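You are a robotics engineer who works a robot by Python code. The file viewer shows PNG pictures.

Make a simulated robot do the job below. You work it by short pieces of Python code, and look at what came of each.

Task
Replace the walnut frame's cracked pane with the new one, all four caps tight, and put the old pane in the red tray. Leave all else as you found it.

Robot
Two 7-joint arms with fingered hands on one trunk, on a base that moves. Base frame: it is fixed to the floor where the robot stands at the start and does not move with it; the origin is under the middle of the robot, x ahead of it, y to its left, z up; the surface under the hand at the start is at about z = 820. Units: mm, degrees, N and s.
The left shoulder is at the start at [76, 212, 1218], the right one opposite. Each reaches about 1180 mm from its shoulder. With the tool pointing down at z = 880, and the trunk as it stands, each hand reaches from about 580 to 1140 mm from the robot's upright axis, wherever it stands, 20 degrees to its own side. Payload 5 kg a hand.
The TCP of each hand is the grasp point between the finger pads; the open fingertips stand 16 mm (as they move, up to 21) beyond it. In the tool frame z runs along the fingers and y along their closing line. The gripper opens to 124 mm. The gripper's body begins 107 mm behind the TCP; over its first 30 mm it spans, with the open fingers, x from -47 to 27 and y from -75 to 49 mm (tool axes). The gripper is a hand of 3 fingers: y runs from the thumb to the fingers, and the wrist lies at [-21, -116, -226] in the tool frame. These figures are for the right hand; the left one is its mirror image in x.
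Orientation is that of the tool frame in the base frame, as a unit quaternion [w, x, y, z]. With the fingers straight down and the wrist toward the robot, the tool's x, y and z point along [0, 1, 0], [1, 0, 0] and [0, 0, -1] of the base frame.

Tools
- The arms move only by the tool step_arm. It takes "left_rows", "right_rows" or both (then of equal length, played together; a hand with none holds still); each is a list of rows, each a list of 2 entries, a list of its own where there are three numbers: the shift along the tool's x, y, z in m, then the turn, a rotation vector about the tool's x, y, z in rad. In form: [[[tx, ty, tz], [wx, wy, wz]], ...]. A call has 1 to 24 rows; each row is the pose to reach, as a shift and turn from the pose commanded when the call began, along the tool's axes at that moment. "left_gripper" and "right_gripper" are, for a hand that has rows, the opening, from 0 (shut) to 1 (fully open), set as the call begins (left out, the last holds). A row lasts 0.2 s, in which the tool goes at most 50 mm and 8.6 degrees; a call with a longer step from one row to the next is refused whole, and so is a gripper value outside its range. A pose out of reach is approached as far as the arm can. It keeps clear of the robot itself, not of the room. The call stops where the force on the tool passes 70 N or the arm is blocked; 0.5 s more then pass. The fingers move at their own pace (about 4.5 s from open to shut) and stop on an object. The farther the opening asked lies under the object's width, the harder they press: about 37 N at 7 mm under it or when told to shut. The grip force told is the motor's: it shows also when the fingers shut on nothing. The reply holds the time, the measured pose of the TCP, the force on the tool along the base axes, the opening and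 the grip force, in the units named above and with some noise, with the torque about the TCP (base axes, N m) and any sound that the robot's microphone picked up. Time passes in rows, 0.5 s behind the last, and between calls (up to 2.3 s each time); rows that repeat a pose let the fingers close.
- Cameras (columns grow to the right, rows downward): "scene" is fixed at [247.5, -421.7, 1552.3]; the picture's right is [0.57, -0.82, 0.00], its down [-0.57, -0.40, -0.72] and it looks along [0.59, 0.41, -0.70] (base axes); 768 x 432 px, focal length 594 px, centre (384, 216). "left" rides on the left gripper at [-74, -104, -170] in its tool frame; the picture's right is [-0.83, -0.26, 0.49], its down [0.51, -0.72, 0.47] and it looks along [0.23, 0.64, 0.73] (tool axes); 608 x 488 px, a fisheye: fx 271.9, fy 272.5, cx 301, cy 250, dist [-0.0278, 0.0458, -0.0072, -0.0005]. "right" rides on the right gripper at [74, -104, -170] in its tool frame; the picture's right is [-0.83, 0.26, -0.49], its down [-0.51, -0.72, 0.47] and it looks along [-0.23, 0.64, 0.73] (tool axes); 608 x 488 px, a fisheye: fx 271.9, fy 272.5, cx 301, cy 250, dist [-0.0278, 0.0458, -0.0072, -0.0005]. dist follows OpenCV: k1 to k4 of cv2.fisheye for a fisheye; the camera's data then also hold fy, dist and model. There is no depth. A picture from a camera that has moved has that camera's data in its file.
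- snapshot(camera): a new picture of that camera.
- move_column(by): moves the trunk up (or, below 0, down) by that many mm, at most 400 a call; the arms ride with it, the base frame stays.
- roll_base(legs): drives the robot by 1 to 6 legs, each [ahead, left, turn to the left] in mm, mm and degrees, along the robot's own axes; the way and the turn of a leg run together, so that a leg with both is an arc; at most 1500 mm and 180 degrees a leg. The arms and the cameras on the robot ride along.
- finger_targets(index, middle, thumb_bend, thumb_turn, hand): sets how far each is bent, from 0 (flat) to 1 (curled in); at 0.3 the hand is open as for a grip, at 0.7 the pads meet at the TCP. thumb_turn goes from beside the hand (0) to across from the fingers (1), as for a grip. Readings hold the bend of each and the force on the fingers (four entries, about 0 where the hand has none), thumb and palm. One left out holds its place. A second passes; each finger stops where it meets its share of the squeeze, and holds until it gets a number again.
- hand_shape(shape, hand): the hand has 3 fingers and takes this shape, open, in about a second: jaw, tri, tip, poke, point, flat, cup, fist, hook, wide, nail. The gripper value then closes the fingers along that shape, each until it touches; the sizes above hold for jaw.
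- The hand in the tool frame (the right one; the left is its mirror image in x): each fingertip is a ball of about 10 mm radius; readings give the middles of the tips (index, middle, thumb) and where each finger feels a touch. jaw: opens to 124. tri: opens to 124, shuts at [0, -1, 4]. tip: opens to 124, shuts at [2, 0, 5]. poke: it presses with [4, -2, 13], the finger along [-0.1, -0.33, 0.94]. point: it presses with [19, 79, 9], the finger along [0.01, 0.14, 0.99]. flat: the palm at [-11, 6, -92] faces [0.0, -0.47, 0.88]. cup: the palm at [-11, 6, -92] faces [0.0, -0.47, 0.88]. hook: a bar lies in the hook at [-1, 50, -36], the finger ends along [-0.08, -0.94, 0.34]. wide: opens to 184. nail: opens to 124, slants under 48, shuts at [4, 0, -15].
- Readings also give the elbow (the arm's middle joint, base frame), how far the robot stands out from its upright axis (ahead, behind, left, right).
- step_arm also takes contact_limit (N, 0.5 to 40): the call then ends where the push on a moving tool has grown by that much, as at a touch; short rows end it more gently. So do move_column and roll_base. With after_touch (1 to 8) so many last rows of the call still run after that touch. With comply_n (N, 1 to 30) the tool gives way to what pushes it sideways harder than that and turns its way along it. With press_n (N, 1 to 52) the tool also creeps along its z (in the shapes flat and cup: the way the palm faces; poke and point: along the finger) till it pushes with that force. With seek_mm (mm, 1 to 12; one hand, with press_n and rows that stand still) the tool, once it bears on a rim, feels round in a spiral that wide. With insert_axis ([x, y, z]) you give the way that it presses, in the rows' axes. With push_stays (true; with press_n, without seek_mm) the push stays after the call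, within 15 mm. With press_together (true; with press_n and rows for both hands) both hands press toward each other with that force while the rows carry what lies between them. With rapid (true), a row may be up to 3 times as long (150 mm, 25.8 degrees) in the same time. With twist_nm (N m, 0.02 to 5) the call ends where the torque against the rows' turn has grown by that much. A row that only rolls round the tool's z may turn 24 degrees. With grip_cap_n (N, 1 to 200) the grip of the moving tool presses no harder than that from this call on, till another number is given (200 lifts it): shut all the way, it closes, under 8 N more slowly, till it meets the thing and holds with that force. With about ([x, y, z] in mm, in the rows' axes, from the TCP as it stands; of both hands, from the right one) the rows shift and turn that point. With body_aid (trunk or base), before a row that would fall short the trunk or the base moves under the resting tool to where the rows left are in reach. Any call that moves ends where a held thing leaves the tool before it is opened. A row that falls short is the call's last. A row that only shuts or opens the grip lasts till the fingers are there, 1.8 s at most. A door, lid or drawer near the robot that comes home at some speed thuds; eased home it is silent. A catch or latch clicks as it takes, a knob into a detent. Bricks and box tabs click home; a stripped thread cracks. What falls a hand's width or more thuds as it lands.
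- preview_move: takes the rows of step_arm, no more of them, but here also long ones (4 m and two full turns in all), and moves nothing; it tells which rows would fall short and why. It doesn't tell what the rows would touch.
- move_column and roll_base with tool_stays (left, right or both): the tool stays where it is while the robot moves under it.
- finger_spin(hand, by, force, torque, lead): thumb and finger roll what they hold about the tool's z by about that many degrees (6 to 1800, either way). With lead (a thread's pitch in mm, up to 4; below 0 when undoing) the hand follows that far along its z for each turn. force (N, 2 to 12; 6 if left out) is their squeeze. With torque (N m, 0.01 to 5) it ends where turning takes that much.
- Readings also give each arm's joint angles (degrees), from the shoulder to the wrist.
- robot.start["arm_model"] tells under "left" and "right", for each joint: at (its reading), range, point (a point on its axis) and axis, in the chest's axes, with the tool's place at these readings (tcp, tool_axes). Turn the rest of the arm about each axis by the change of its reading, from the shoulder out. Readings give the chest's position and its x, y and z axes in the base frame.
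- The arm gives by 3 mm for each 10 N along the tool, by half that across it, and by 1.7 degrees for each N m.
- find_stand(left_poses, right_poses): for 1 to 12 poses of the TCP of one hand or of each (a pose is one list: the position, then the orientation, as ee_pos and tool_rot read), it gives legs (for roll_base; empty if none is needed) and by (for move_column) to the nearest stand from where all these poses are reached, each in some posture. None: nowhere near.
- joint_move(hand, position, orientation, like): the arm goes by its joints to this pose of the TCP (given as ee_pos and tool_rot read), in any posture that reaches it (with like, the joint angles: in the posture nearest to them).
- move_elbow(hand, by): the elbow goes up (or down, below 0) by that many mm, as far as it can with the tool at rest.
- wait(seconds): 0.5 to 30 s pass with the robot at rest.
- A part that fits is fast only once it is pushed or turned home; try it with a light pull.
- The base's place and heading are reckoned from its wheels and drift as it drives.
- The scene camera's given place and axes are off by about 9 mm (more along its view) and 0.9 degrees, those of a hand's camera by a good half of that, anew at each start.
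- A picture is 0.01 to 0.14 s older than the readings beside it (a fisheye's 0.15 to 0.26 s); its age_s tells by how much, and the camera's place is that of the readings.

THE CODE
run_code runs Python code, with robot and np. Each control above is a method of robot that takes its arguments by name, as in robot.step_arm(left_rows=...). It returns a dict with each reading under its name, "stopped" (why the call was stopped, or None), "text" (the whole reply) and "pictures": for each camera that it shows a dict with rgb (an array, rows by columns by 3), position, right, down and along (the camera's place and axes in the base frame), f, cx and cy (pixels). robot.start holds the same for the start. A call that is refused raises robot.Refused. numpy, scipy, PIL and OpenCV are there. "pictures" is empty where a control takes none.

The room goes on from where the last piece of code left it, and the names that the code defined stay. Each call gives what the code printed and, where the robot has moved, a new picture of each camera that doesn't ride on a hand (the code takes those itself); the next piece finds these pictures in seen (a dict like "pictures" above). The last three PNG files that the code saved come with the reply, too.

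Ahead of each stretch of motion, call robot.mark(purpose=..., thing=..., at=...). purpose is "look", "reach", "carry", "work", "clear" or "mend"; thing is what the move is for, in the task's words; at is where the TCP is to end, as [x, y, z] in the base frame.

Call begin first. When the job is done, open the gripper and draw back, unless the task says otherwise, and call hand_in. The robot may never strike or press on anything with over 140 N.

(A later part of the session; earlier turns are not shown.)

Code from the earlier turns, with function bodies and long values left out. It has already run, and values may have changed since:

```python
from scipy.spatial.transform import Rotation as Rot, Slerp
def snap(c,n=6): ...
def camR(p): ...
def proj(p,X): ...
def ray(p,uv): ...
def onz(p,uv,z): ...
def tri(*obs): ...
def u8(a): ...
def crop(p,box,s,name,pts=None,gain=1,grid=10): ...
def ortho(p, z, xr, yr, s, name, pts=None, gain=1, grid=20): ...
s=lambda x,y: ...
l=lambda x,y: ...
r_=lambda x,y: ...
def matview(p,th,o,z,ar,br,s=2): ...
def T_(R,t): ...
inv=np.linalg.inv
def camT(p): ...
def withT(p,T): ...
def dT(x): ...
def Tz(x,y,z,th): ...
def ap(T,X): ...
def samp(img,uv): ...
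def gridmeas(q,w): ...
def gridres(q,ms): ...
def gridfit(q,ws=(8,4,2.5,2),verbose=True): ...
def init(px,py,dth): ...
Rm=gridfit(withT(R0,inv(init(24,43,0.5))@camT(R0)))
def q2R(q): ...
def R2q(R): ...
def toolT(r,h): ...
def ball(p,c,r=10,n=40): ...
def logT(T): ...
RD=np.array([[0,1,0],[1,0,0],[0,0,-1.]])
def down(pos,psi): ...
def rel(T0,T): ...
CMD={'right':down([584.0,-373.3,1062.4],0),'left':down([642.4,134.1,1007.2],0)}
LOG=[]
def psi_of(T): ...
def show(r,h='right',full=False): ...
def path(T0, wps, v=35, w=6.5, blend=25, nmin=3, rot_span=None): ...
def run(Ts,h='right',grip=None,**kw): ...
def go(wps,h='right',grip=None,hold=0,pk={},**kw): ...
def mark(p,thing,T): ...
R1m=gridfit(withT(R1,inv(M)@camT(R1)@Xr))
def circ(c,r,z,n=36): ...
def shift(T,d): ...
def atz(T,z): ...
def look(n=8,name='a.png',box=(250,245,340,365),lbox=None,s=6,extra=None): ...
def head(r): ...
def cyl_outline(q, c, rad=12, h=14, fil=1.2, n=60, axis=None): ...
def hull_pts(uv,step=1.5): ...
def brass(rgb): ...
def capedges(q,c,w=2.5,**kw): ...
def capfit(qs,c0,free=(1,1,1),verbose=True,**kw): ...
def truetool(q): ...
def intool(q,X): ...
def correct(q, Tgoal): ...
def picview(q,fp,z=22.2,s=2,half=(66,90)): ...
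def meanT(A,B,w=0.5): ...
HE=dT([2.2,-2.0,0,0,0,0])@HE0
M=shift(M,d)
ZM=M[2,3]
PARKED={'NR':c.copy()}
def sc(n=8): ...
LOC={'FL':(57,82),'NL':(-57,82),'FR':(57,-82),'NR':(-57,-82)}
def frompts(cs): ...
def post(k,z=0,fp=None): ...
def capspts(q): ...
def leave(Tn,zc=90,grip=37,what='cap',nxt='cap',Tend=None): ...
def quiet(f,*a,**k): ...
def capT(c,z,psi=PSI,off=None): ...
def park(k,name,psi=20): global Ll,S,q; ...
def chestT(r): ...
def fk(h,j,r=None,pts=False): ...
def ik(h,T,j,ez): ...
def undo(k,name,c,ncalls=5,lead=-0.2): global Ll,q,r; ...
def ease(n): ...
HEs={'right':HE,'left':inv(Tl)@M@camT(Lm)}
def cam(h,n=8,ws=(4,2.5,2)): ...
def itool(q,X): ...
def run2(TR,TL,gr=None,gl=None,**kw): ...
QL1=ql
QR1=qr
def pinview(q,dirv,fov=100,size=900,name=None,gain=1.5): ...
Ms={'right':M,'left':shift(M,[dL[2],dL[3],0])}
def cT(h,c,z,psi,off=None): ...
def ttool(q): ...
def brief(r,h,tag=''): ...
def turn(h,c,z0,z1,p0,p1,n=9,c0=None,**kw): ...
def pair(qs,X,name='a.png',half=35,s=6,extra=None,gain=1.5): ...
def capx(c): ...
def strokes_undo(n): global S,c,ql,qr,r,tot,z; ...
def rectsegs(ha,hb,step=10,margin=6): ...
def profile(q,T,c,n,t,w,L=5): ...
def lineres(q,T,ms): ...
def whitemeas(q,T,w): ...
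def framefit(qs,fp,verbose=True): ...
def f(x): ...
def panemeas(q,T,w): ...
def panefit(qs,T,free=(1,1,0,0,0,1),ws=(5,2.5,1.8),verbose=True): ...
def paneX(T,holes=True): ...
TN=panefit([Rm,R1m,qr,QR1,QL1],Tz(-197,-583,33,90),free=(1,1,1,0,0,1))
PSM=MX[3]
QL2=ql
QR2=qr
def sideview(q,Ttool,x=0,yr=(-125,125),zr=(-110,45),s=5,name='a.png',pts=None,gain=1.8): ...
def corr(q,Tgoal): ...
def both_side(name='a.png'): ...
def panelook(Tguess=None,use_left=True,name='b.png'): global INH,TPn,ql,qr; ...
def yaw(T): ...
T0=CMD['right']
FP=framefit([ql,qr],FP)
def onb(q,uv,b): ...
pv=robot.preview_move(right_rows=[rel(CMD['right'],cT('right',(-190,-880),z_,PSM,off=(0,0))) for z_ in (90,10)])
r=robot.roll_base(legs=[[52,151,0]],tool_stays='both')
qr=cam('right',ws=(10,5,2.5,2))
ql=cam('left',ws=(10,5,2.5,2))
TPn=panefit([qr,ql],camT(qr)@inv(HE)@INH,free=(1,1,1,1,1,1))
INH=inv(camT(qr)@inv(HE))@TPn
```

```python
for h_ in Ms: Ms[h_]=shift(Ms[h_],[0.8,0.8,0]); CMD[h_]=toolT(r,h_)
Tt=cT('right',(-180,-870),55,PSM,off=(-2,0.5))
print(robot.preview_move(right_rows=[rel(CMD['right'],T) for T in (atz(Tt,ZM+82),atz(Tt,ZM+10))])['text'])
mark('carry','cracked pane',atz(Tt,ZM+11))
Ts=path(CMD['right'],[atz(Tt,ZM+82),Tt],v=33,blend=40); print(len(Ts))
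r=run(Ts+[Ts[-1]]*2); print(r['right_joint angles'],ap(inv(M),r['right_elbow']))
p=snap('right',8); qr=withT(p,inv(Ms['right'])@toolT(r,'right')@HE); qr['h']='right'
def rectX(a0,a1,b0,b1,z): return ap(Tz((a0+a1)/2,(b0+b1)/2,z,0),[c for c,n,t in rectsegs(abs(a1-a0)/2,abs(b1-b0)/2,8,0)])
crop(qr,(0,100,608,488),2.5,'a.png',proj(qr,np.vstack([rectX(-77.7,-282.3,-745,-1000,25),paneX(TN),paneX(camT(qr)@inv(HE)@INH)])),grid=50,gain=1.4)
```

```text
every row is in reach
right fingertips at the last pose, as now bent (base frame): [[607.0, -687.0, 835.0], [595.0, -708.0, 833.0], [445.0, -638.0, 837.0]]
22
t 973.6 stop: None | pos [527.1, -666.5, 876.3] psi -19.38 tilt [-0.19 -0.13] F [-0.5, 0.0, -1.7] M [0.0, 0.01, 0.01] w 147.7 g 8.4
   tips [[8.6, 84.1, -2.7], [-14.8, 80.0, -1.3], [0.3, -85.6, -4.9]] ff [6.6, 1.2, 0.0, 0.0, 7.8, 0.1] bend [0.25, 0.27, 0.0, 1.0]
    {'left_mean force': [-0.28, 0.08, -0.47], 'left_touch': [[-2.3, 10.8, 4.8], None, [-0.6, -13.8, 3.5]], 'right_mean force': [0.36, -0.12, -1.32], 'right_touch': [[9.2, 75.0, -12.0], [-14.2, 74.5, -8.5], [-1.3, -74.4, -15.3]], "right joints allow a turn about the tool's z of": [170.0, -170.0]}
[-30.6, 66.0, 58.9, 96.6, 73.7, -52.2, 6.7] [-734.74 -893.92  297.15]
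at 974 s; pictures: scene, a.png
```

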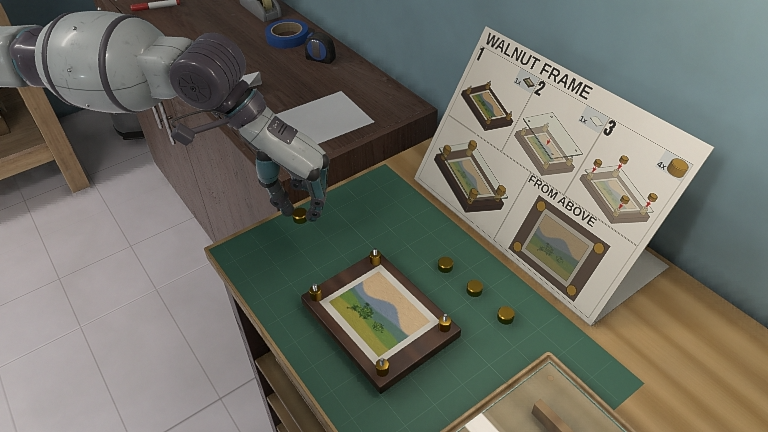

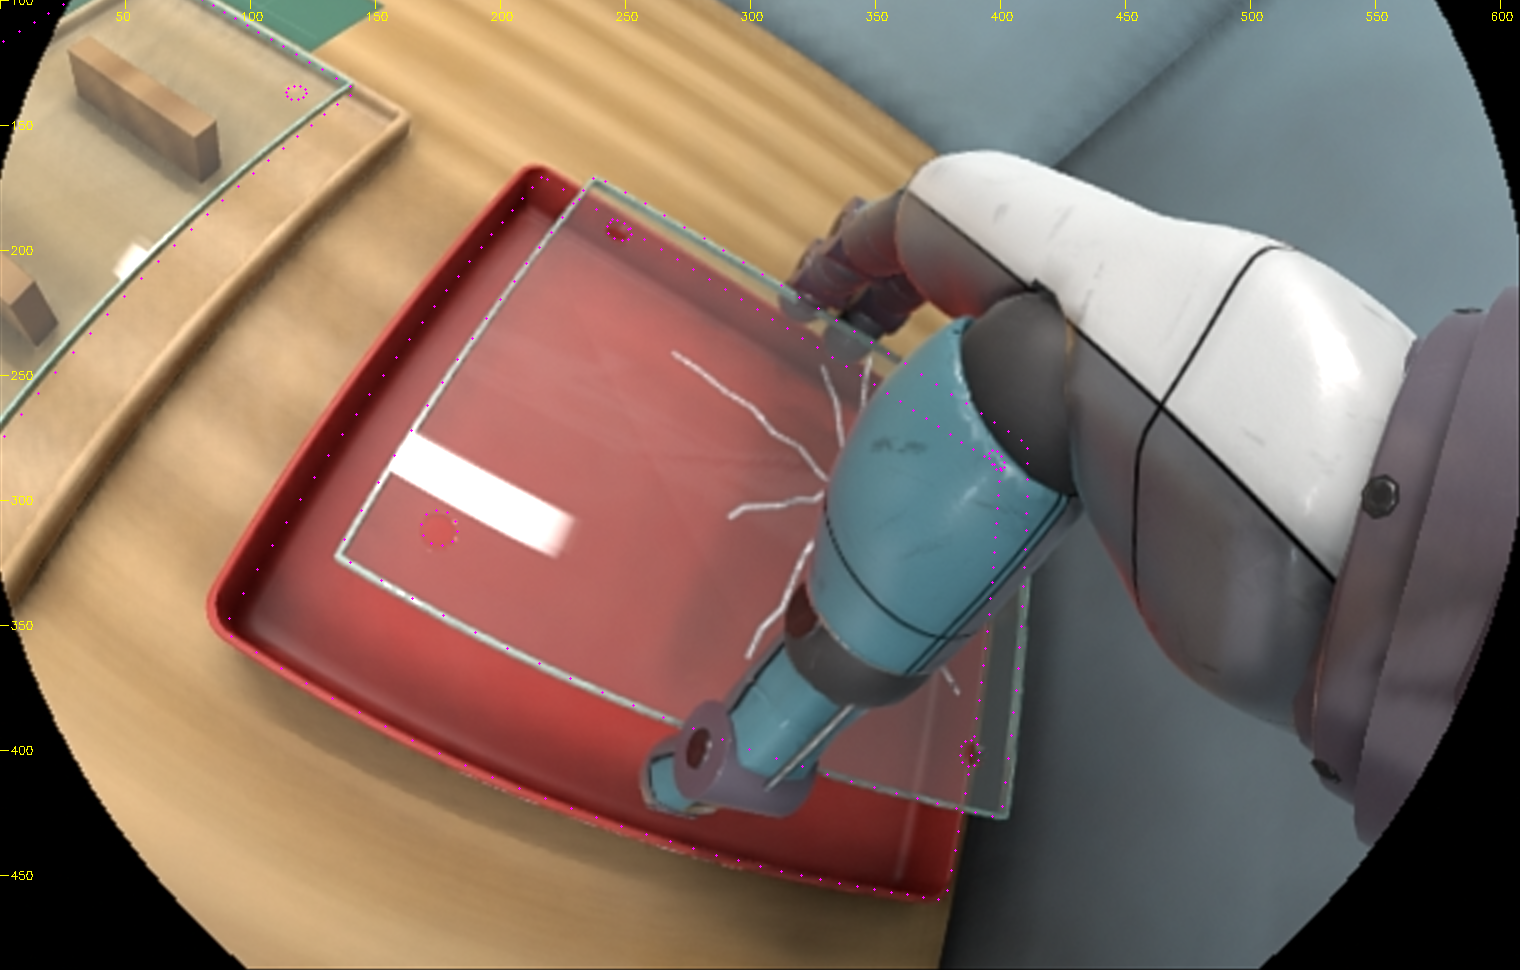

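```python
QR3=qr
print(tri((Rm,(292.5,451)),(qr,(86,346))))
ortho(qr,28,(-300,-60),(-1020,-720),4,'a.png',gain=1.6,grid=10)
S=sc(12); SFREE=S; FP=framefit([S],FP)
for k in PARKED: PARKED[k]=capfit([S,ql],PARKED[k])
```

```text
(array([-282.12, -743.39,   31.83]), [np.float64(2.2), np.float64(2.2)])
frame [-228.71 -293.92    1.62] [5] 0.0
cap [ -74.11 -406.03   13.96] [38, 0] 0.06
cap [ -75.69 -338.93   12.89] [36, 0] 0.08
cap [ -79.86 -273.4    12.1 ] [35, 14] 0.13
at 974 s; pictures: a.png
```

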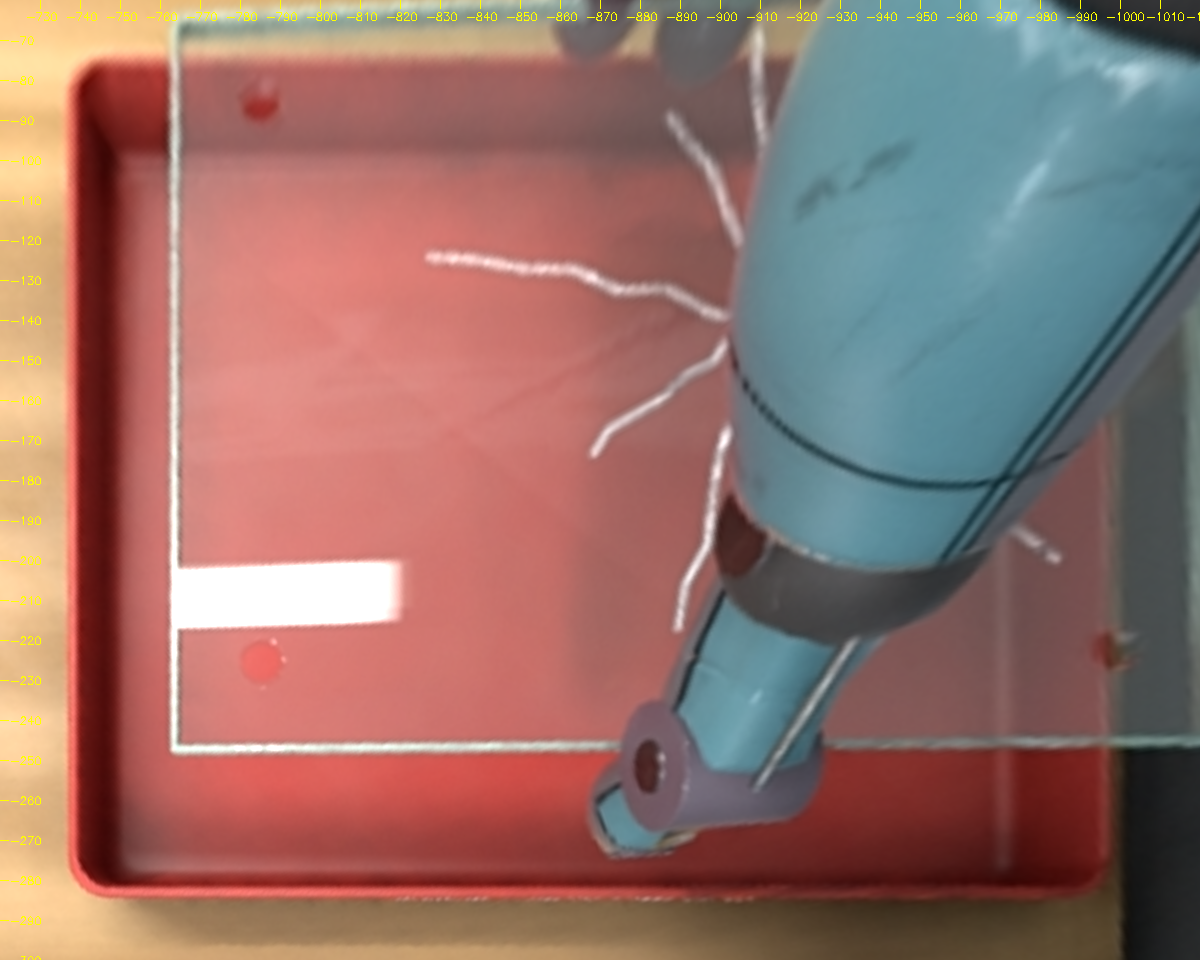

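```python
Tt=cT('right',(-179.5,-868),55,PSM,off=(-2,0.5))
r=run([atz(Tt,ZM+z_) for z_ in (51,46,41,36,32,28,24,20,17,15,14,13,12,11,10,9,8,7)],contact_limit=2.5); head(r)
print(ap(inv(Ms['right']),r['right_ee_pos']))
p=snap('right',6); crop(p,(40,100,480,488),2.8,'a.png',grid=50,gain=1.5)
```

```text
t 977.5 stop: stopped in row 17 (right hand): the force on the tool changed by as much as was asked; the commanded pose now lies on the row's line, as far along as the tool got | pos [527.1, -665.0, 832.7] psi -19.38 tilt [ 0.32 -0.05] F [-1.1, 1.2, -0.4] M [-0.01, -0.06, -0.01] w 148.2 g 8.1
   tips [[9.0, 84.3, -3.0], [-16.0, 79.4, -0.8], [0.5, -84.4, -6.4]] ff [6.6, 2.3, 0.0, 0.0, 7.6, 0.1] bend [0.25, 0.27, 0.0, 1.0]
    {'left_touch': [[-2.6, 10.6, 5.6], None, [-1.5, -14.1, 3.1]], 'right_touch': [[9.5, 74.8, -11.8], [-12.8, 79.6, -0.1], [-0.9, -75.0, -15.0]], "right joints allow a turn about the tool's z of": [170.0, -160.0], 'stopped in row 17 (right hand)': "the force on the tool changed by as much as was asked; the commanded pose now lies on the row's line, as far along as the tool got"}
left_touch: [[-2.6, 10.6, 5.6], -, [-1.5, -14.1, 3.1]]
right_touch: [[9.5, 74.8, -11.8], [-12.8, 79.6, -0.1], [-0.9, -75.0, -15.0]]
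right joints allow a turn about the tool's z of: [170.0, -160.0]
stopped in row 17 (right hand): the force on the tool changed by as much as was asked; the commanded pose now lies on the row's line, as far along as the tool got
[-178.73 -865.92   11.05]
at 977 s; pictures: scene, a.png
```

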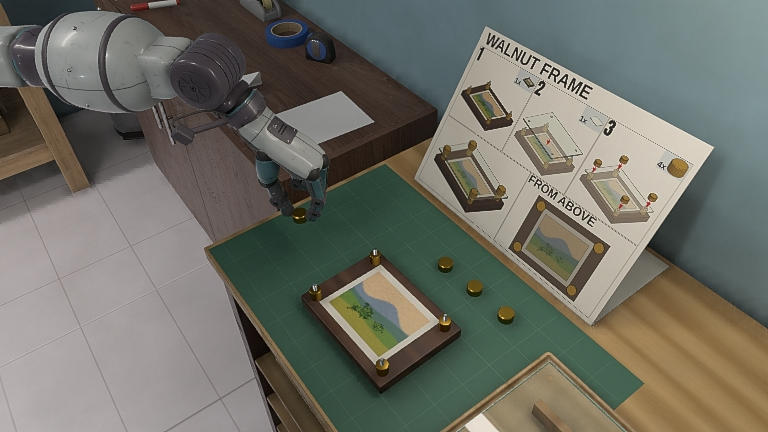

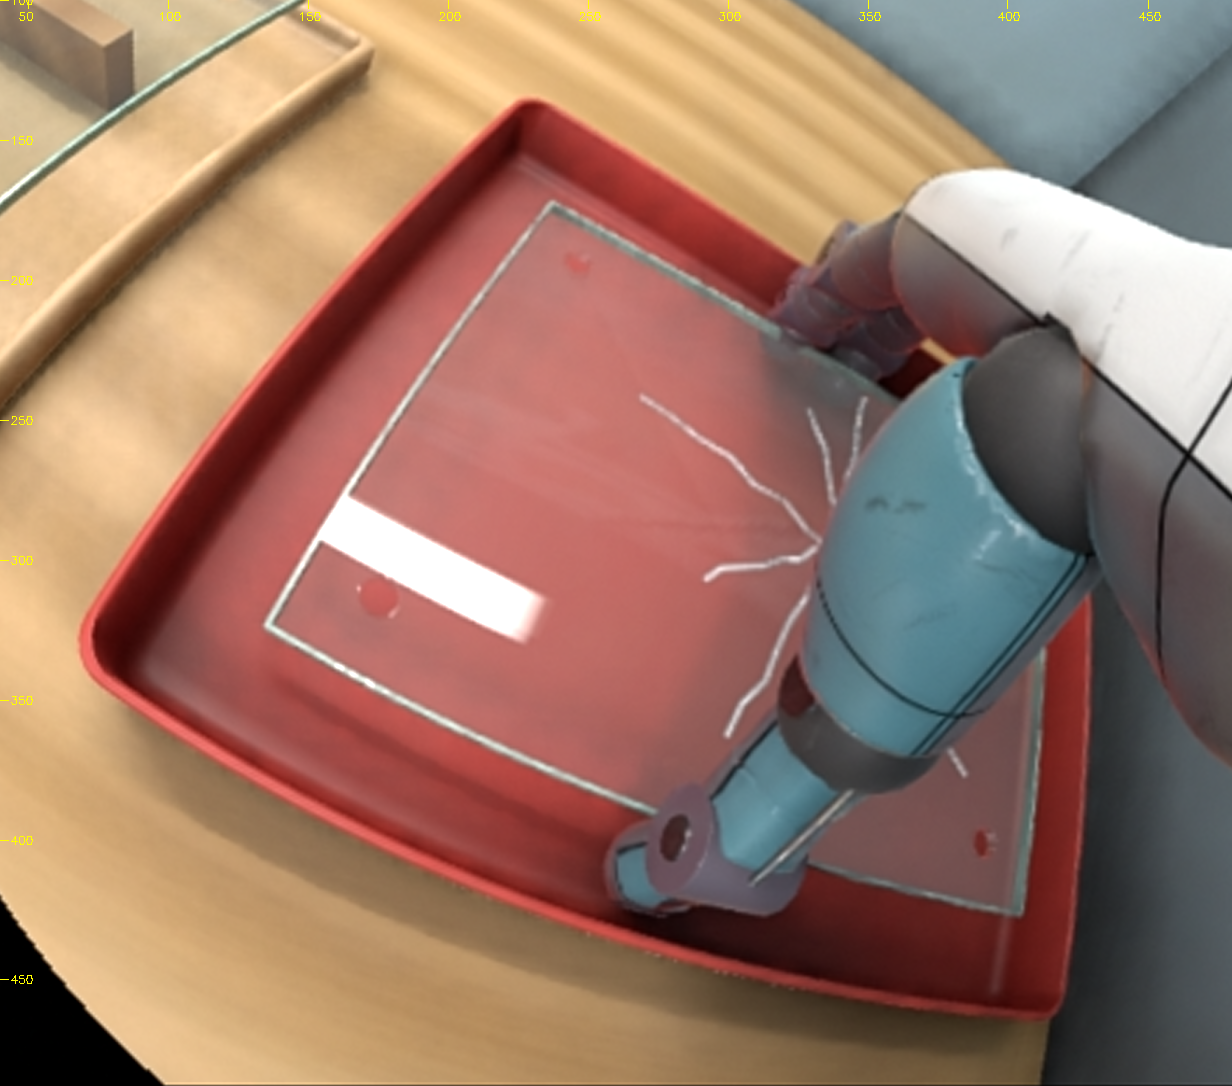

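```python
CMD['right']=atz(Tt,832.7); T0=CMD['right']
mark('clear','cracked pane',atz(T0,ZM+75))
r=run([T0]*3,grip=154/184); head(r)
p=snap('right',6); crop(p,(40,100,480,488),2.8,'a.png',grid=50,gain=1.5)
qr=withT(p,inv(Ms['right'])@toolT(r,'right')@HE); qr['h']='right'
TO=panefit([qr],Tz(-180,-867,6,0),free=(1,1,1,1,1,1),ws=(8,5,2.5,1.8))
```

```text
t 978.8 stop: None | pos [527.1, -664.9, 832.8] psi -19.38 tilt [ 0.13 -0.19] F [0.2, 0.0, 0.3] M [0.05, 0.01, -0.01] w 153.7 g 0.1
   tips [[9.4, 86.7, -5.8], [-15.9, 86.6, -5.0], [-1.0, -86.9, -6.8]] ff [0.1, 0.0, 0.0, 0.0, 0.0, 0.0] bend [0.24, 0.24, 0.0, 1.0]
    {'left_mean force': [0.0, -0.1, -0.58], 'left_touch': [[-2.2, 9.7, 4.7], None, [-1.5, -13.8, 3.6]], 'right_mean force': [-0.12, 0.14, -0.33], "right joints allow a turn about the tool's z of": [170.0, -160.0]}
left_mean force: [0.0, -0.1, -0.58]
left_touch: [[-2.2, 9.7, 4.7], -, [-1.5, -13.8, 3.6]]
right_mean force: [-0.12, 0.14, -0.33]
right joints allow a turn about the tool's z of: [170.0, -160.0]
pane [-181.94 -868.06    4.5 ] [ 0.23  0.2  -0.07] [39] 0.06
at 979 s; pictures: scene, a.png
```

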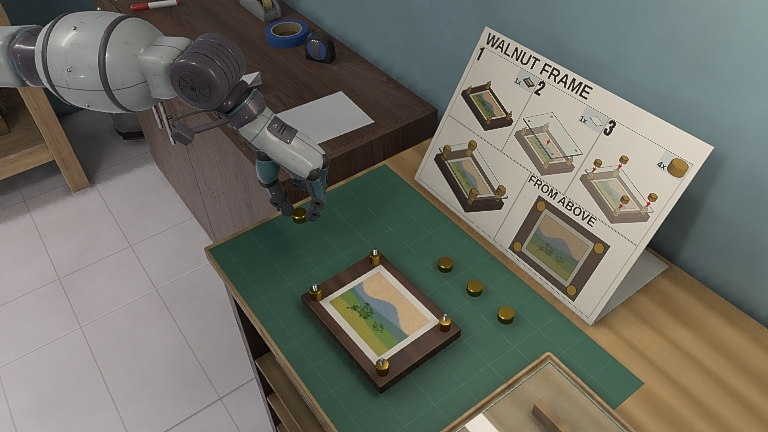

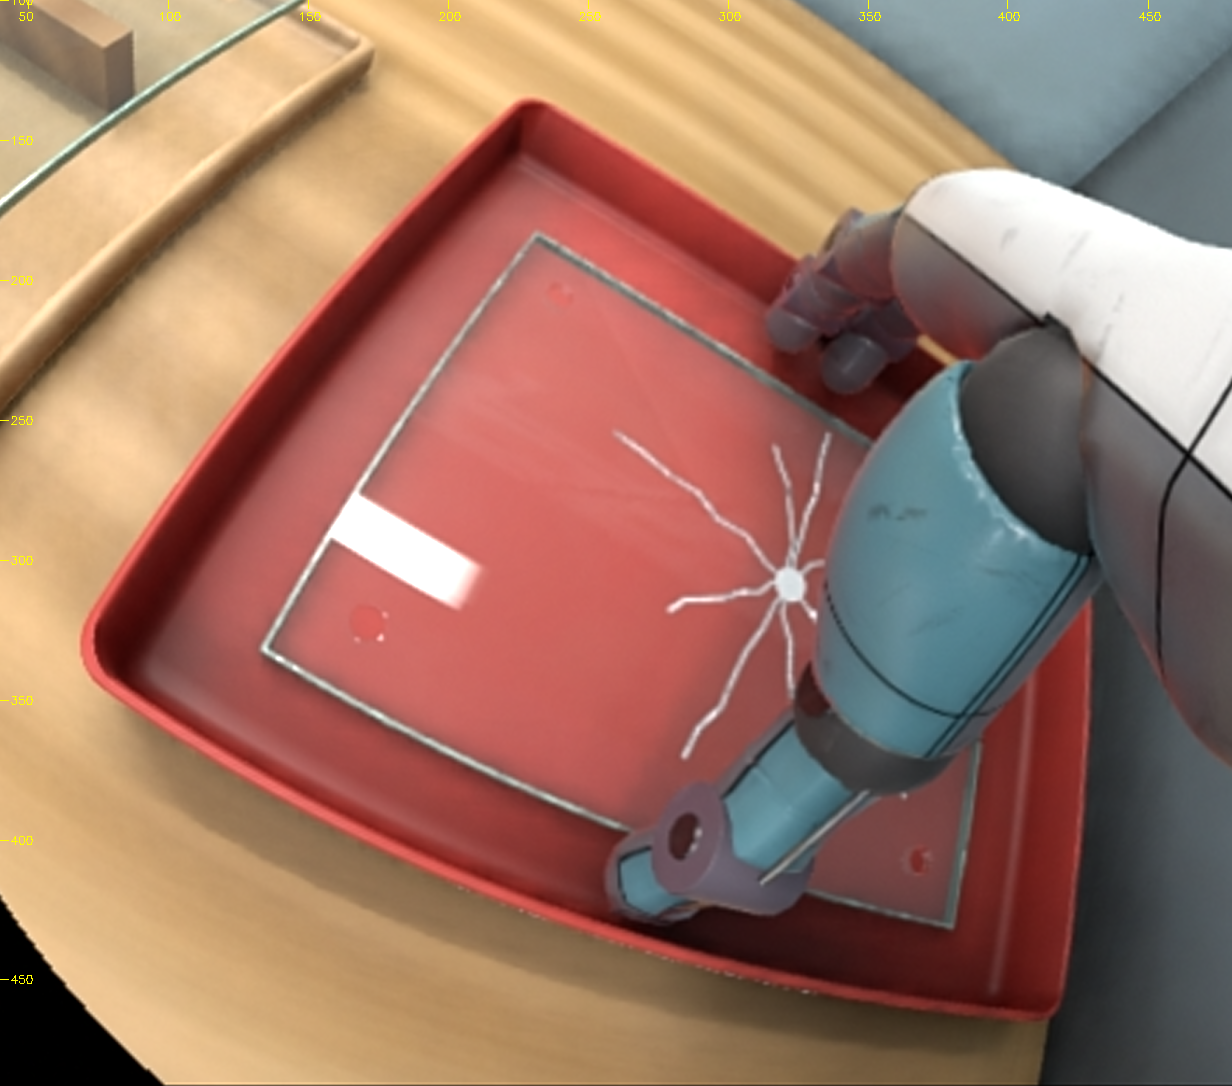

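```python
TN=panefit([Rm,R1m,QR1,QL1,QR2,SFREE],TN,free=(1,1,1,0,0,1))
Tn=cT('right',TN[:2,3],55,PSM+yaw(TN),off=(-6,-0.5))
pv=robot.preview_move(right_rows=[rel(CMD['right'],T) for T in (atz(CMD['right'],ZM+70),atz(Tn,ZM+75),atz(Tn,ZM+18),atz(Tn,ZM+80),cT('right',FP,80,PSM),cT('right',FP,25,PSM))]); print(pv['text'])
if 'every row is in reach' in pv['text']:
    T0=CMD['right']; r=go([atz(T0,ZM+48)],pk=dict(v=14))
    mark('reach','new pane',atz(Tn,ZM+18.5))
    r=go([atz(T0,ZM+75),atz(Tn,ZM+75),Tn],grip=173/184,hold=2,pk=dict(v=30,w=8,blend=20,rot_span=(10,10))); print(r['right_joint angles'],ap(inv(M),r['right_elbow']))
    qr=cam('right',ws=(8,4,2.5,2)); S=sc(); ql=cam('left')
    print(len(qr['ms']),np.sqrt(np.diag(qr['cov'])),logT(inv(Tn)@ttool(qr)),logT(inv(Tn)@toolT(r,'right')))
    T_n=panefit([qr],TN,free=(1,1,1,1,1,1))
    crop(qr,(0,0,608,488),2,'a.png',proj(qr,paneX(TN)),grid=50,gain=1.2)
```

```text
pane [-197.2  -584.04   34.59] [ 0.    0.   89.85] [30, 30, 32, 13, 26, 24] 0.23
every row is in reach
right fingertips at the last pose, as now bent (base frame): [[757.0, -130.0, 855.0], [747.0, -153.0, 853.0], [590.0, -81.0, 855.0]]
t 979.9 stop: None | pos [526.6, -665.0, 870.0] psi -19.38 tilt [ 0.13 -0.19] F [0.4, 0.4, 0.2] M [0.02, 0.0, 0.0] w 153.7 g 0.0
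   tips [[9.4, 86.7, -5.8], [-15.9, 86.6, -5.0], [-1.0, -86.9, -6.8]] ff [0.0, 0.0, 0.0, 0.0, 0.1, 0.0] bend [0.24, 0.24, 0.0, 1.0]
    {'left_touch': [[-1.2, 9.7, 4.9], None, [-1.1, -13.7, 2.9]], "right joints allow a turn about the tool's z of": [170.0, -170.0]}
t 984.0 stop: None | pos [598.6, -388.6, 878.7] psi 70.44 tilt [0.13 0.09] F [0.2, -0.2, -0.2] M [0.01, -0.01, 0.0] w 173.1 g 0.1
   tips [[8.7, 96.2, -14.2], [-15.8, 96.1, -13.4], [0.5, -97.1, -14.4]] ff [0.1, 0.1, 0.0, 0.1, 0.1, 0.0] bend [0.18, 0.19, 0.0, 1.0]
    {'left_mean force': [0.04, -0.41, -0.52], 'left_touch': [[-1.9, 10.3, 5.8], None, [-0.9, -13.8, 3.3]], 'right_mean force': [0.0, 0.07, 0.08], "right joints allow a turn about the tool's z of": [200.0, -130.0]}
[-24.5, 88.6, 39.6, 99.7, 123.7, -62.5, -75.1] [-579.52 -867.19  383.15]
62 [0.32 0.21 0.18 0.03 0.05 0.03] [-0.73  2.06 -2.04 -0.29 -0.17  0.01] [-0.19  2.08 -2.05 -0.13 -0.09  0.03]
pane [-197.81 -582.21   34.04] [-0.28 -0.75 89.6 ] [32] 0.04
at 984 s; pictures: scene, a.png
```

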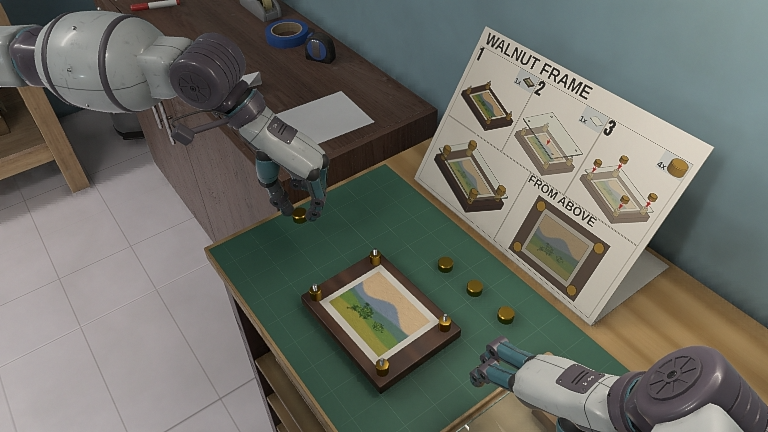

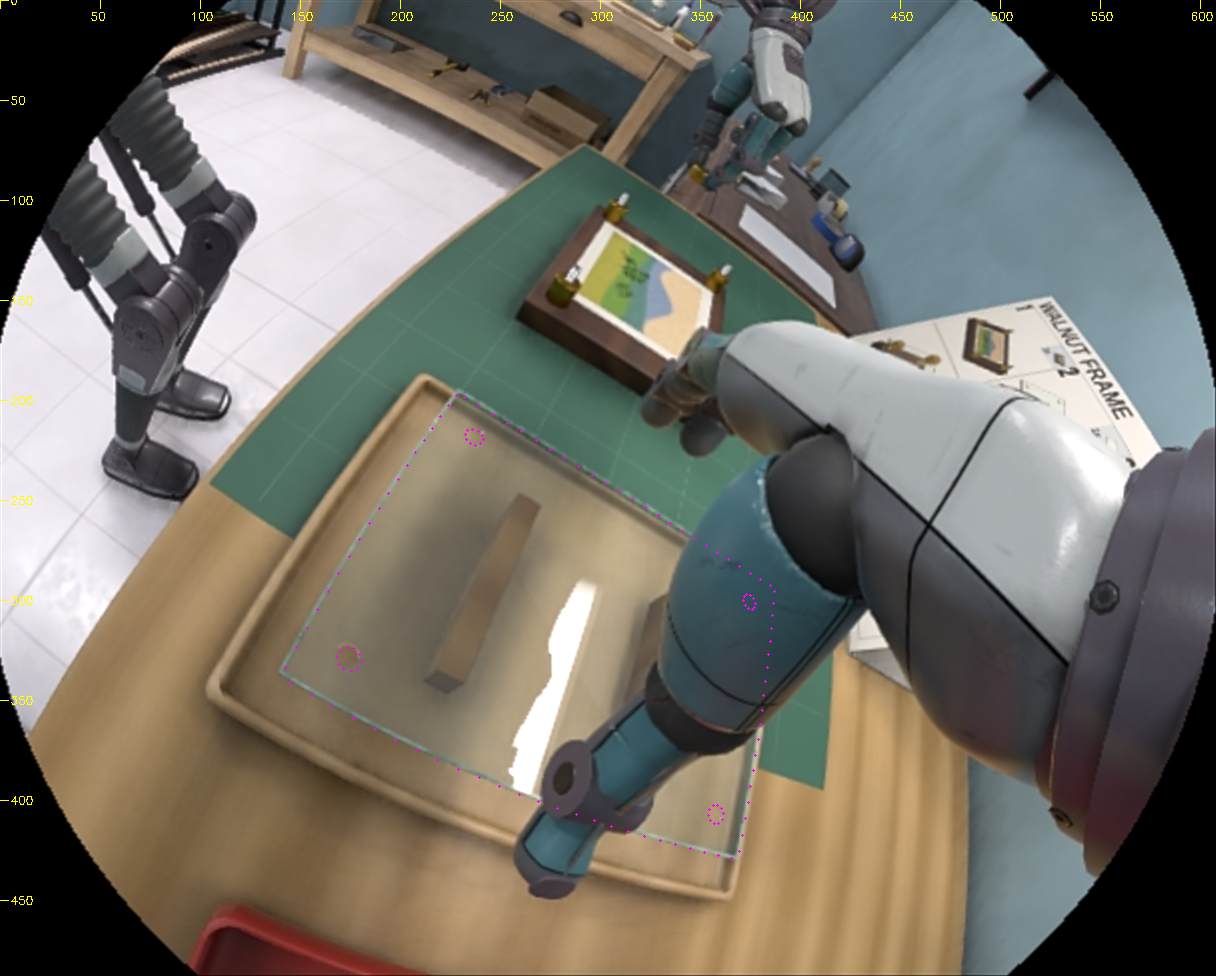

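```python
Tg=atz(CMD['right'],ZM+17.8)
r=go([Tg],pk=dict(v=9),hold=1)
qr=cam('right'); T_n=panefit([qr],T_n,free=(1,1,1,1,1,1)); INH=inv(camT(qr)@inv(HE))@T_n; e=logT(INH@T_(RD,[0,0,0])); print('in hand',e)
if abs(e[1]+0.5)<2.5 and -17<e[2]<-13:
    r=run([Tg]*4,grip=132/184,grip_cap_n=8); head(r)
    panelook(use_left=False)
```

```text
t 985.9 stop: None | pos [599.7, -390.7, 840.8] psi 70.44 tilt [0.04 0.23] F [0.0, 0.5, 0.0] M [0.01, -0.03, 0.01] w 173.1 g 0.1
   tips [[8.7, 96.2, -14.2], [-15.8, 96.1, -13.4], [0.5, -97.1, -14.4]] ff [0.1, 0.0, 0.0, 0.0, 0.0, 0.0] bend [0.18, 0.19, 0.0, 1.0]
    {'left_touch': [[-2.1, 11.7, 4.5], None, [-0.7, -13.2, 2.6]], "right joints allow a turn about the tool's z of": [200.0, -130.0]}
pane [-198.38 -581.93   33.55] [-1.43 -2.05 89.41] [34] 0.05
in hand [ -3.63  -0.26 -13.35  -1.73  -1.27   0.45]
t 988.0 stop: None | pos [599.4, -390.3, 841.7] psi 70.55 tilt [0.3  0.41] F [-0.6, -1.0, 1.7] M [0.16, -0.03, -0.01] w 145.0 g 8.4
   tips [[9.1, 83.9, -2.7], [-15.6, 80.4, -0.1], [1.2, -83.3, -5.2]] ff [10.0, 2.3, 0.0, 0.0, 13.3, 0.0] bend [0.25, 0.27, 0.0, 1.0]
    {'left_mean force': [-0.11, -0.06, -0.66], 'left_touch': [[-2.5, 10.9, 5.1], None, [-1.2, -13.0, 3.6]], 'right_mean force': [-0.1, -0.42, 1.34], 'right_touch': [[10.5, 74.6, -13.8], [-16.1, 75.7, -10.0], [1.5, -75.1, -16.6]], "right joints allow a turn about the tool's z of": [200.0, -130.0]}
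left_mean force: [-0.11, -0.06, -0.66]
left_touch: [[-2.5, 10.9, 5.1], -, [-1.2, -13.0, 3.6]]
right_mean force: [-0.1, -0.42, 1.34]
right_touch: [[10.5, 74.6, -13.8], [-16.1, 75.7, -10.0], [1.5, -75.1, -16.6]]
right joints allow a turn about the tool's z of: [200.0, -130.0]
pane [-197.46 -581.69   34.96] [ 0.14  0.64 89.8 ] [36] 0.05
in hand [ -5.04   0.05 -15.44   1.24   0.34   0.  ]
at 988 s; pictures: scene, b.png
```

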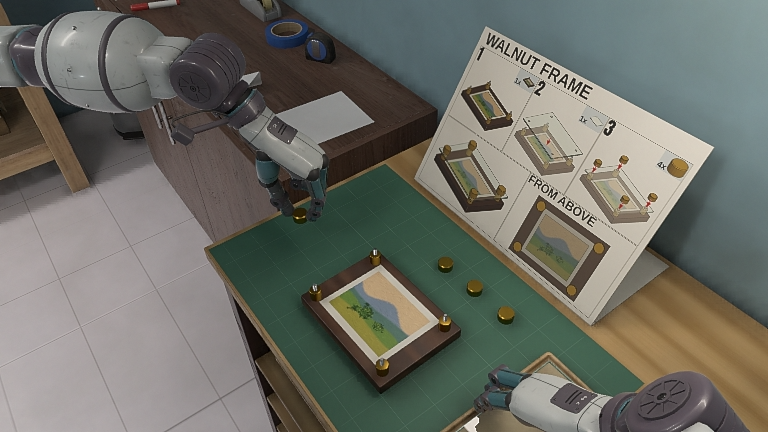

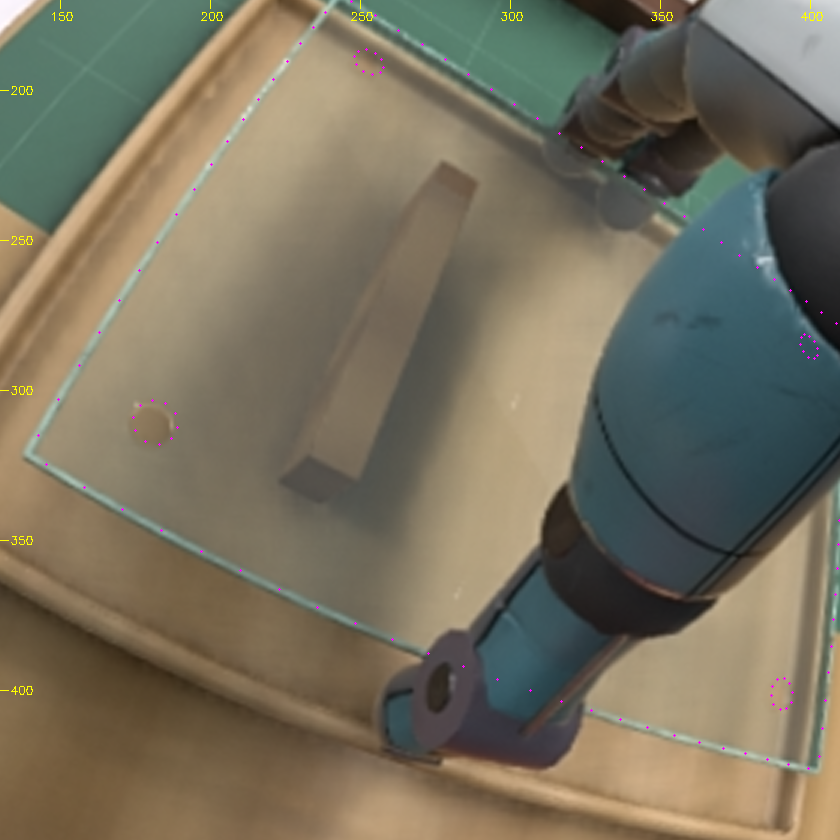

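```python
FP=framefit([ql,S],FP)
Tf=cT('right',FP,52,PSM+FP[2],off=(-5,0))
mark('carry','new pane',atz(Tf,ZM+28))
T0=CMD['right']; r=run([shift(T0,[0,0,d]) for d in (2,5,10,16,22)])
tc=r.get('right_touch',[None]*3)
if tc[0] is not None and tc[2] is not None and tc[0][2]<-8 and tc[2][2]<-10:
    r=go([atz(T0,ZM+76),atz(Tf,ZM+76),Tf],hold=2,pk=dict(v=28,w=7.5,blend=18,rot_span=(20,25)))
    panelook(); FP=framefit([ql,qr],FP); print(r['right_joint angles'],ap(inv(M),r['right_elbow']))
```

```text
frame [-228.78 -293.96    1.82] [41, 5] 0.15
t 989.4 stop: None | pos [598.6, -390.7, 862.3] psi 70.42 tilt [0.26 0.19] F [-0.7, -0.4, -1.5] M [-0.02, -0.02, 0.0] w 145.2 g 7.8
   tips [[9.1, 83.9, -2.7], [-15.6, 80.4, -0.1], [1.4, -84.2, -4.5]] ff [10.0, 2.9, 0.0, 0.1, 13.1, 0.1] bend [0.25, 0.27, 0.0, 1.0]
    {'left_touch': [[-1.8, 11.4, 4.9], None, [-1.6, -13.7, 2.2]], 'right_touch': [[9.7, 74.4, -11.9], [-16.2, 75.7, -9.0], [0.0, -75.3, -16.0]], "right joints allow a turn about the tool's z of": [200.0, -130.0]}
t 993.9 stop: None | pos [671.4, -103.7, 875.7] psi -17.57 tilt [0.34 0.11] F [-0.1, 0.4, -1.5] M [0.0, -0.01, -0.02] w 143.2 g 8.1
   tips [[8.6, 82.8, -1.9], [-16.8, 78.3, 1.1], [1.4, -84.2, -4.5]] ff [10.5, 3.5, 0.1, 0.0, 14.1, 0.0] bend [0.25, 0.27, 0.0, 1.0]
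    {'left_mean force': [-0.16, 0.29, -0.39], 'left_touch': [[-3.1, 11.3, 4.6], None, [0.2, -12.8, 3.0]], 'right_mean force': [0.21, 0.17, -1.74], 'right_touch': [[9.5, 74.1, -12.3], [-16.0, 73.9, -9.0], [1.3, -76.5, -16.1]], "right joints allow a turn about the tool's z of": [80.0, -60.0]}
pane [-229.7  -293.57   69.  ] [-1.72  2.56  1.98] [40, 28] 0.16
in hand [ -4.84  -1.26 -14.93   2.6   -1.86  -0.11]
frame [-228.68 -294.09    1.72] [47, 31] 0.11
[-41.5, 121.4, 48.7, 131.3, 41.3, -69.2, 104.3] [-378.54 -711.37  468.85]
at 994 s; pictures: scene, b.png
```

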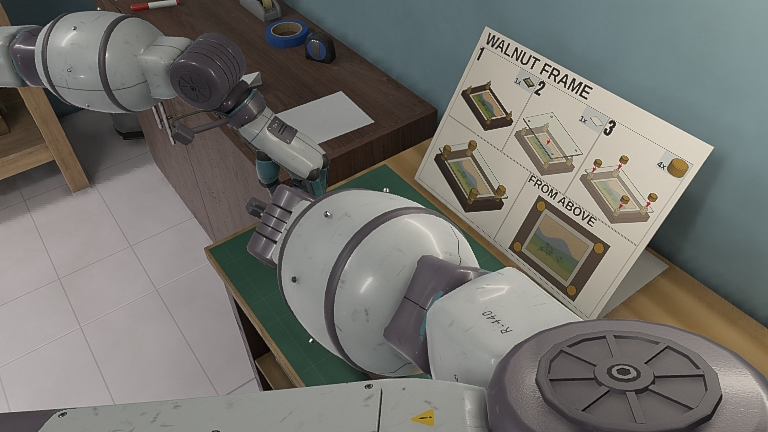

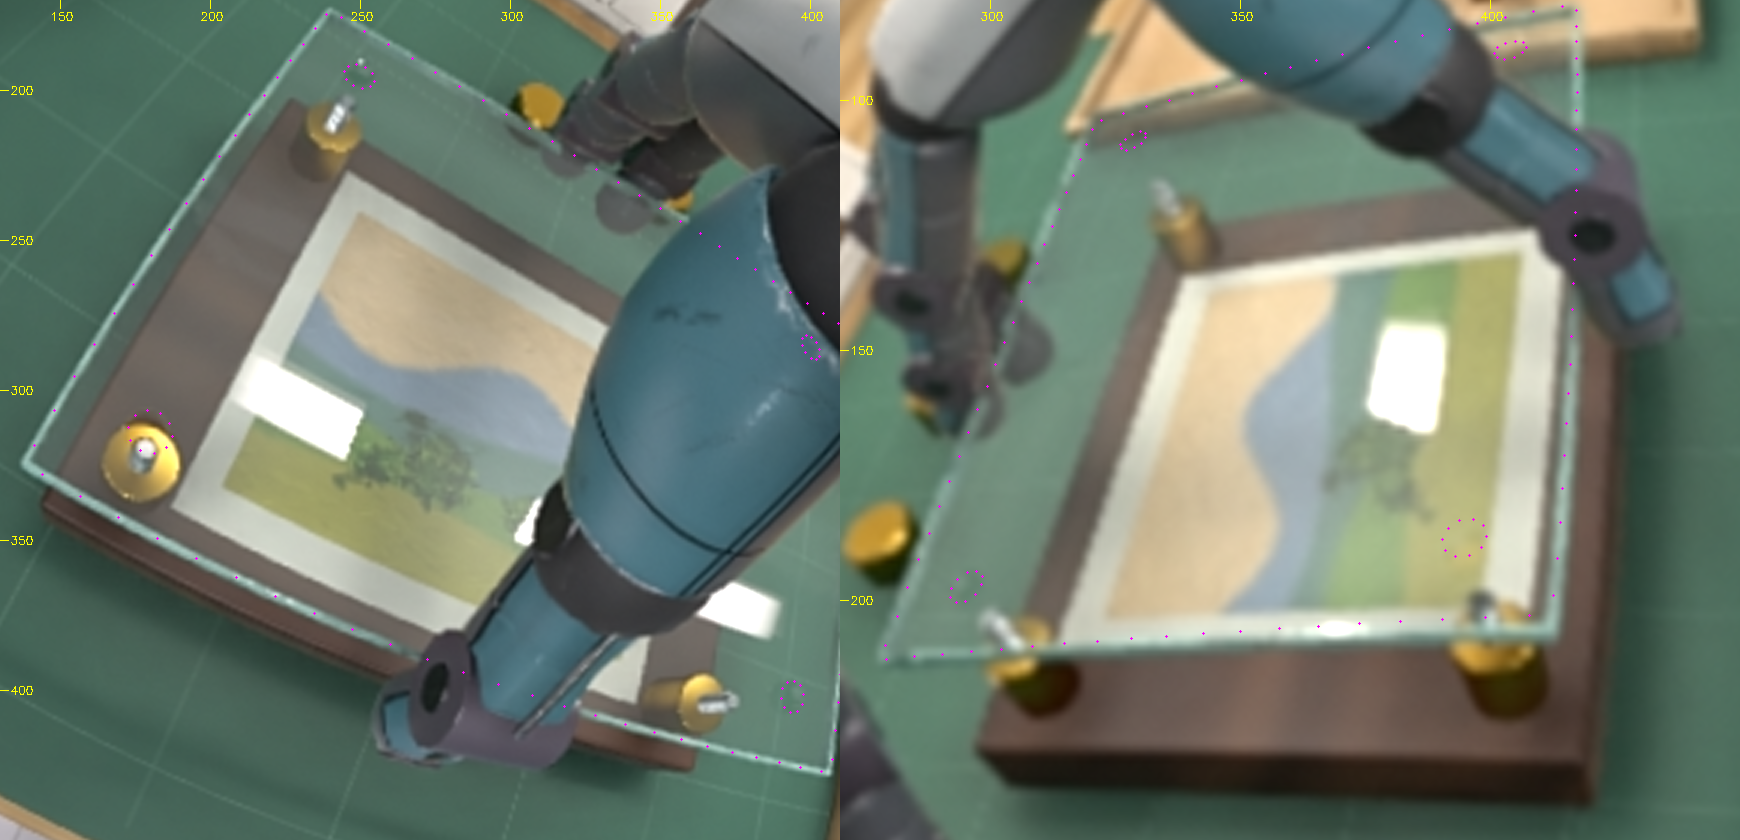

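```python
def pane_goal(z):
    G=Tz(FP[0],FP[1],z,FP[2]); D=Ms['right']@G@inv(TPn)@inv(Ms['right'])
    Tt=ttool(qr); return CMD['right']@inv(Tt)@D@Tt
def holes():
    for k in LOC: print(k,(ap(TPn,[*LOC[k],0])-post(k,0)).round(1),end='  ')
    print()
Tg=pane_goal(57.5)
r=go([Tg],hold=3,pk=dict(v=5,nmin=4))
panelook(); FP=framefit([ql,qr],FP); holes()
for q_ in (qr,ql): panefit([q_],TPn); framefit([q_],FP)
```

```text
t 995.4 stop: None | pos [674.6, -105.8, 862.5] psi -18.02 tilt [2.95 1.01] F [-1.0, -0.9, -0.6] M [0.01, 0.0, -0.02] w 144.0 g 8.1
   tips [[8.7, 83.5, -3.4], [-14.9, 78.7, 1.2], [1.4, -84.2, -4.5]] ff [11.1, 4.1, 0.0, 0.1, 15.3, 0.1] bend [0.25, 0.27, 0.0, 1.0]
    {'left_mean force': [-0.14, 0.19, -0.39], 'left_touch': [[-1.5, 11.1, 5.4], None, [0.1, -13.0, 2.7]], 'right_mean force': [0.06, -0.29, -1.53], 'right_touch': [[10.5, 73.8, -12.2], [-15.5, 74.7, -8.9], [0.1, -75.0, -15.9]], "right joints allow a turn about the tool's z of": [80.0, -70.0]}
pane [-227.77 -294.49   55.83] [-0.86 -0.6   1.74] [40, 33] 0.1
in hand [ -4.69  -0.67 -14.7    1.87  -2.6   -0.33]
frame [-228.77 -293.91    1.67] [43, 30] 0.08
FL [ 0.9 -0.5 55.2]  NL [ 0.9 -0.7 54. ]  FR [ 1.1 -0.5 57.7]  NR [ 1.1 -0.6 56.5]  
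pane [-227.74 -294.49   55.83] [-0.86 -0.6   1.74] [40] 0.05
frame [-228.67 -293.91    1.69] [30] 0.08
pane [-227.87 -294.54   55.83] [-0.86 -0.6   1.7 ] [33] 0.11
frame [-228.93 -293.92    1.68] [43] 0.07
at 995 s; pictures: scene, b.png
```

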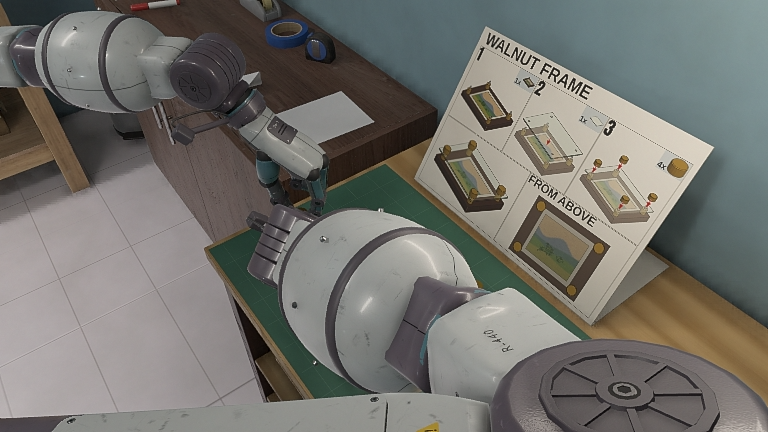

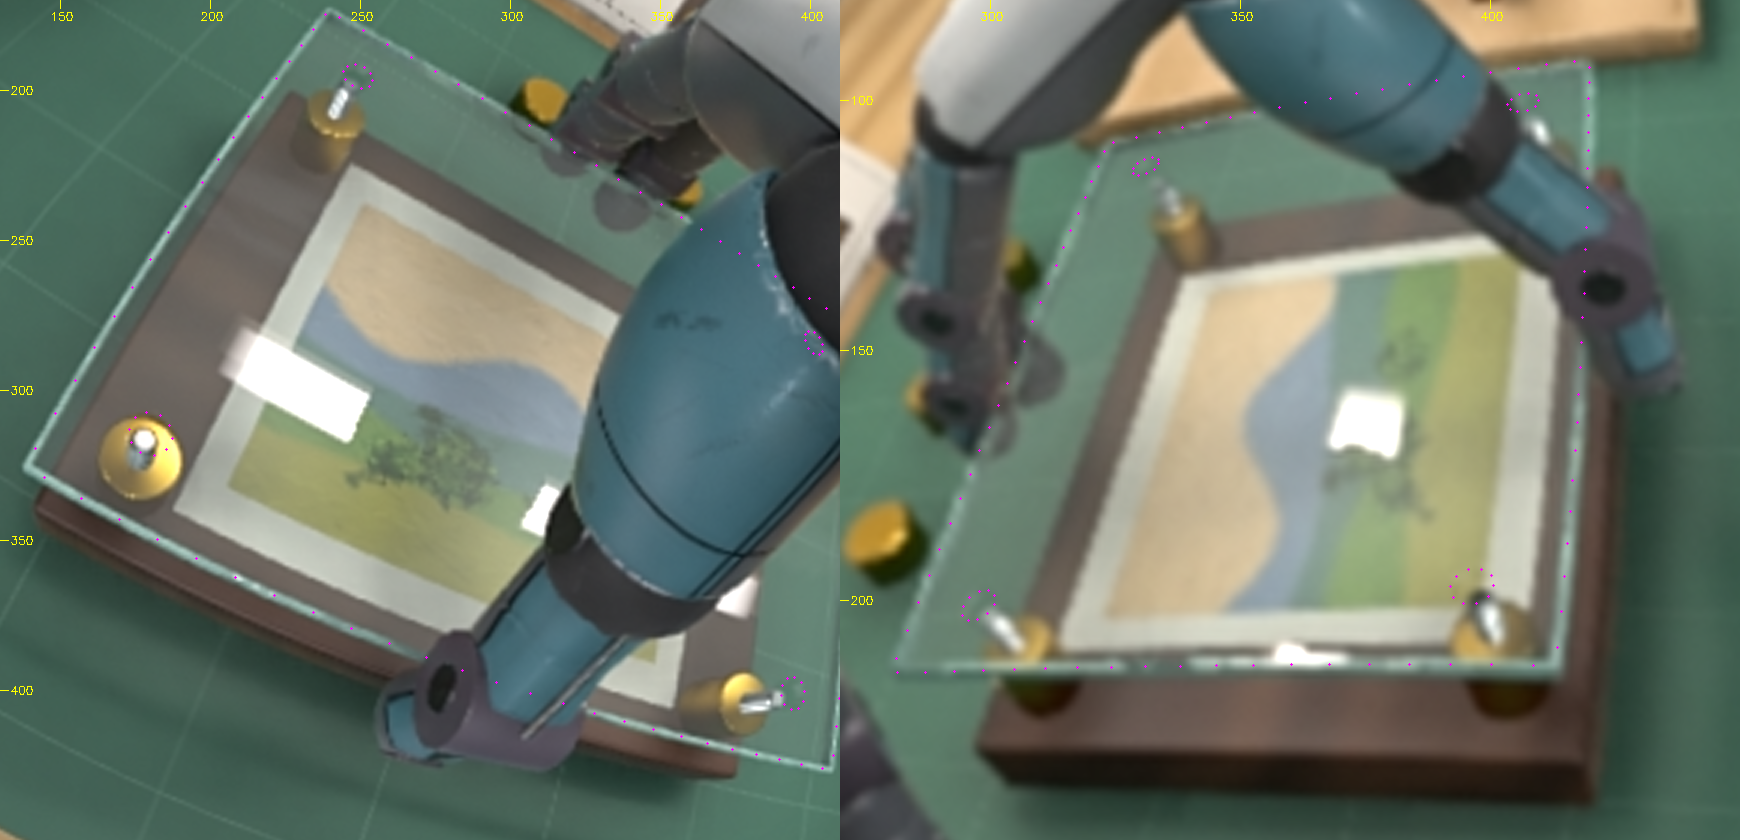

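```python
Ts=[pane_goal(z_) for z_ in (55.6,54.8,53.6,52.4,51.2,50,48.5,47,45.5,44.5,43.5,42.7,42,41.3,40.6,40)]
r=run(Ts,contact_limit=3); head(r)
CMD['right']=T_(Ts[-1][:3,:3],[*Ts[-1][:2,3],r['right_ee_pos'][2]]) if r['stopped'] else Ts[-1]
panelook(); FP=framefit([ql,qr],FP); holes()
```

```text
t 999.4 stop: stopped in row 16 (right hand): the force on the tool changed by as much as was asked; the commanded pose now lies on the row's line, as far along as the tool got | pos [673.2, -102.6, 849.2] psi -18.12 tilt [2.69 1.95] F [0.2, 0.8, 1.5] M [0.01, 0.14, 0.02] w 143.9 g 7.7
   tips [[8.7, 83.5, -3.4], [-14.9, 78.7, 1.2], [1.4, -84.2, -4.5]] ff [11.3, 4.2, 0.0, 0.0, 15.5, 0.0] bend [0.25, 0.27, 0.0, 1.0]
    {'left_touch': [[-2.2, 11.4, 5.4], None, [-0.6, -12.5, 3.1]], 'right_touch': [[9.5, 75.2, -12.4], [-15.2, 74.4, -9.0], [-0.1, -75.2, -16.7]], "right joints allow a turn about the tool's z of": [80.0, -360.0], 'stopped in row 16 (right hand)': "the force on the tool changed by as much as was asked; the commanded pose now lies on the row's line, as far along as the tool got"}
left_touch: [[-2.2, 11.4, 5.4], -, [-0.6, -12.5, 3.1]]
right_touch: [[9.5, 75.2, -12.4], [-15.2, 74.4, -9.0], [-0.1, -75.2, -16.7]]
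right joints allow a turn about the tool's z of: [80.0, -360.0]
stopped in row 16 (right hand): the force on the tool changed by as much as was asked; the commanded pose now lies on the row's line, as far along as the tool got
pane [-228.65 -293.81   43.02] [0.04 0.16 1.73] [38, 31] 0.08
in hand [ -4.66  -0.56 -15.33   1.92  -2.72  -0.35]
frame [-228.73 -293.97    1.7 ] [42, 29] 0.11
FL [ 0.   0.2 42.9]  NL [ 0.   0.1 43.2]  FR [ 0.1  0.2 42.8]  NR [ 0.1  0.1 43.1]
at 999 s; pictures: scene, b.png
```

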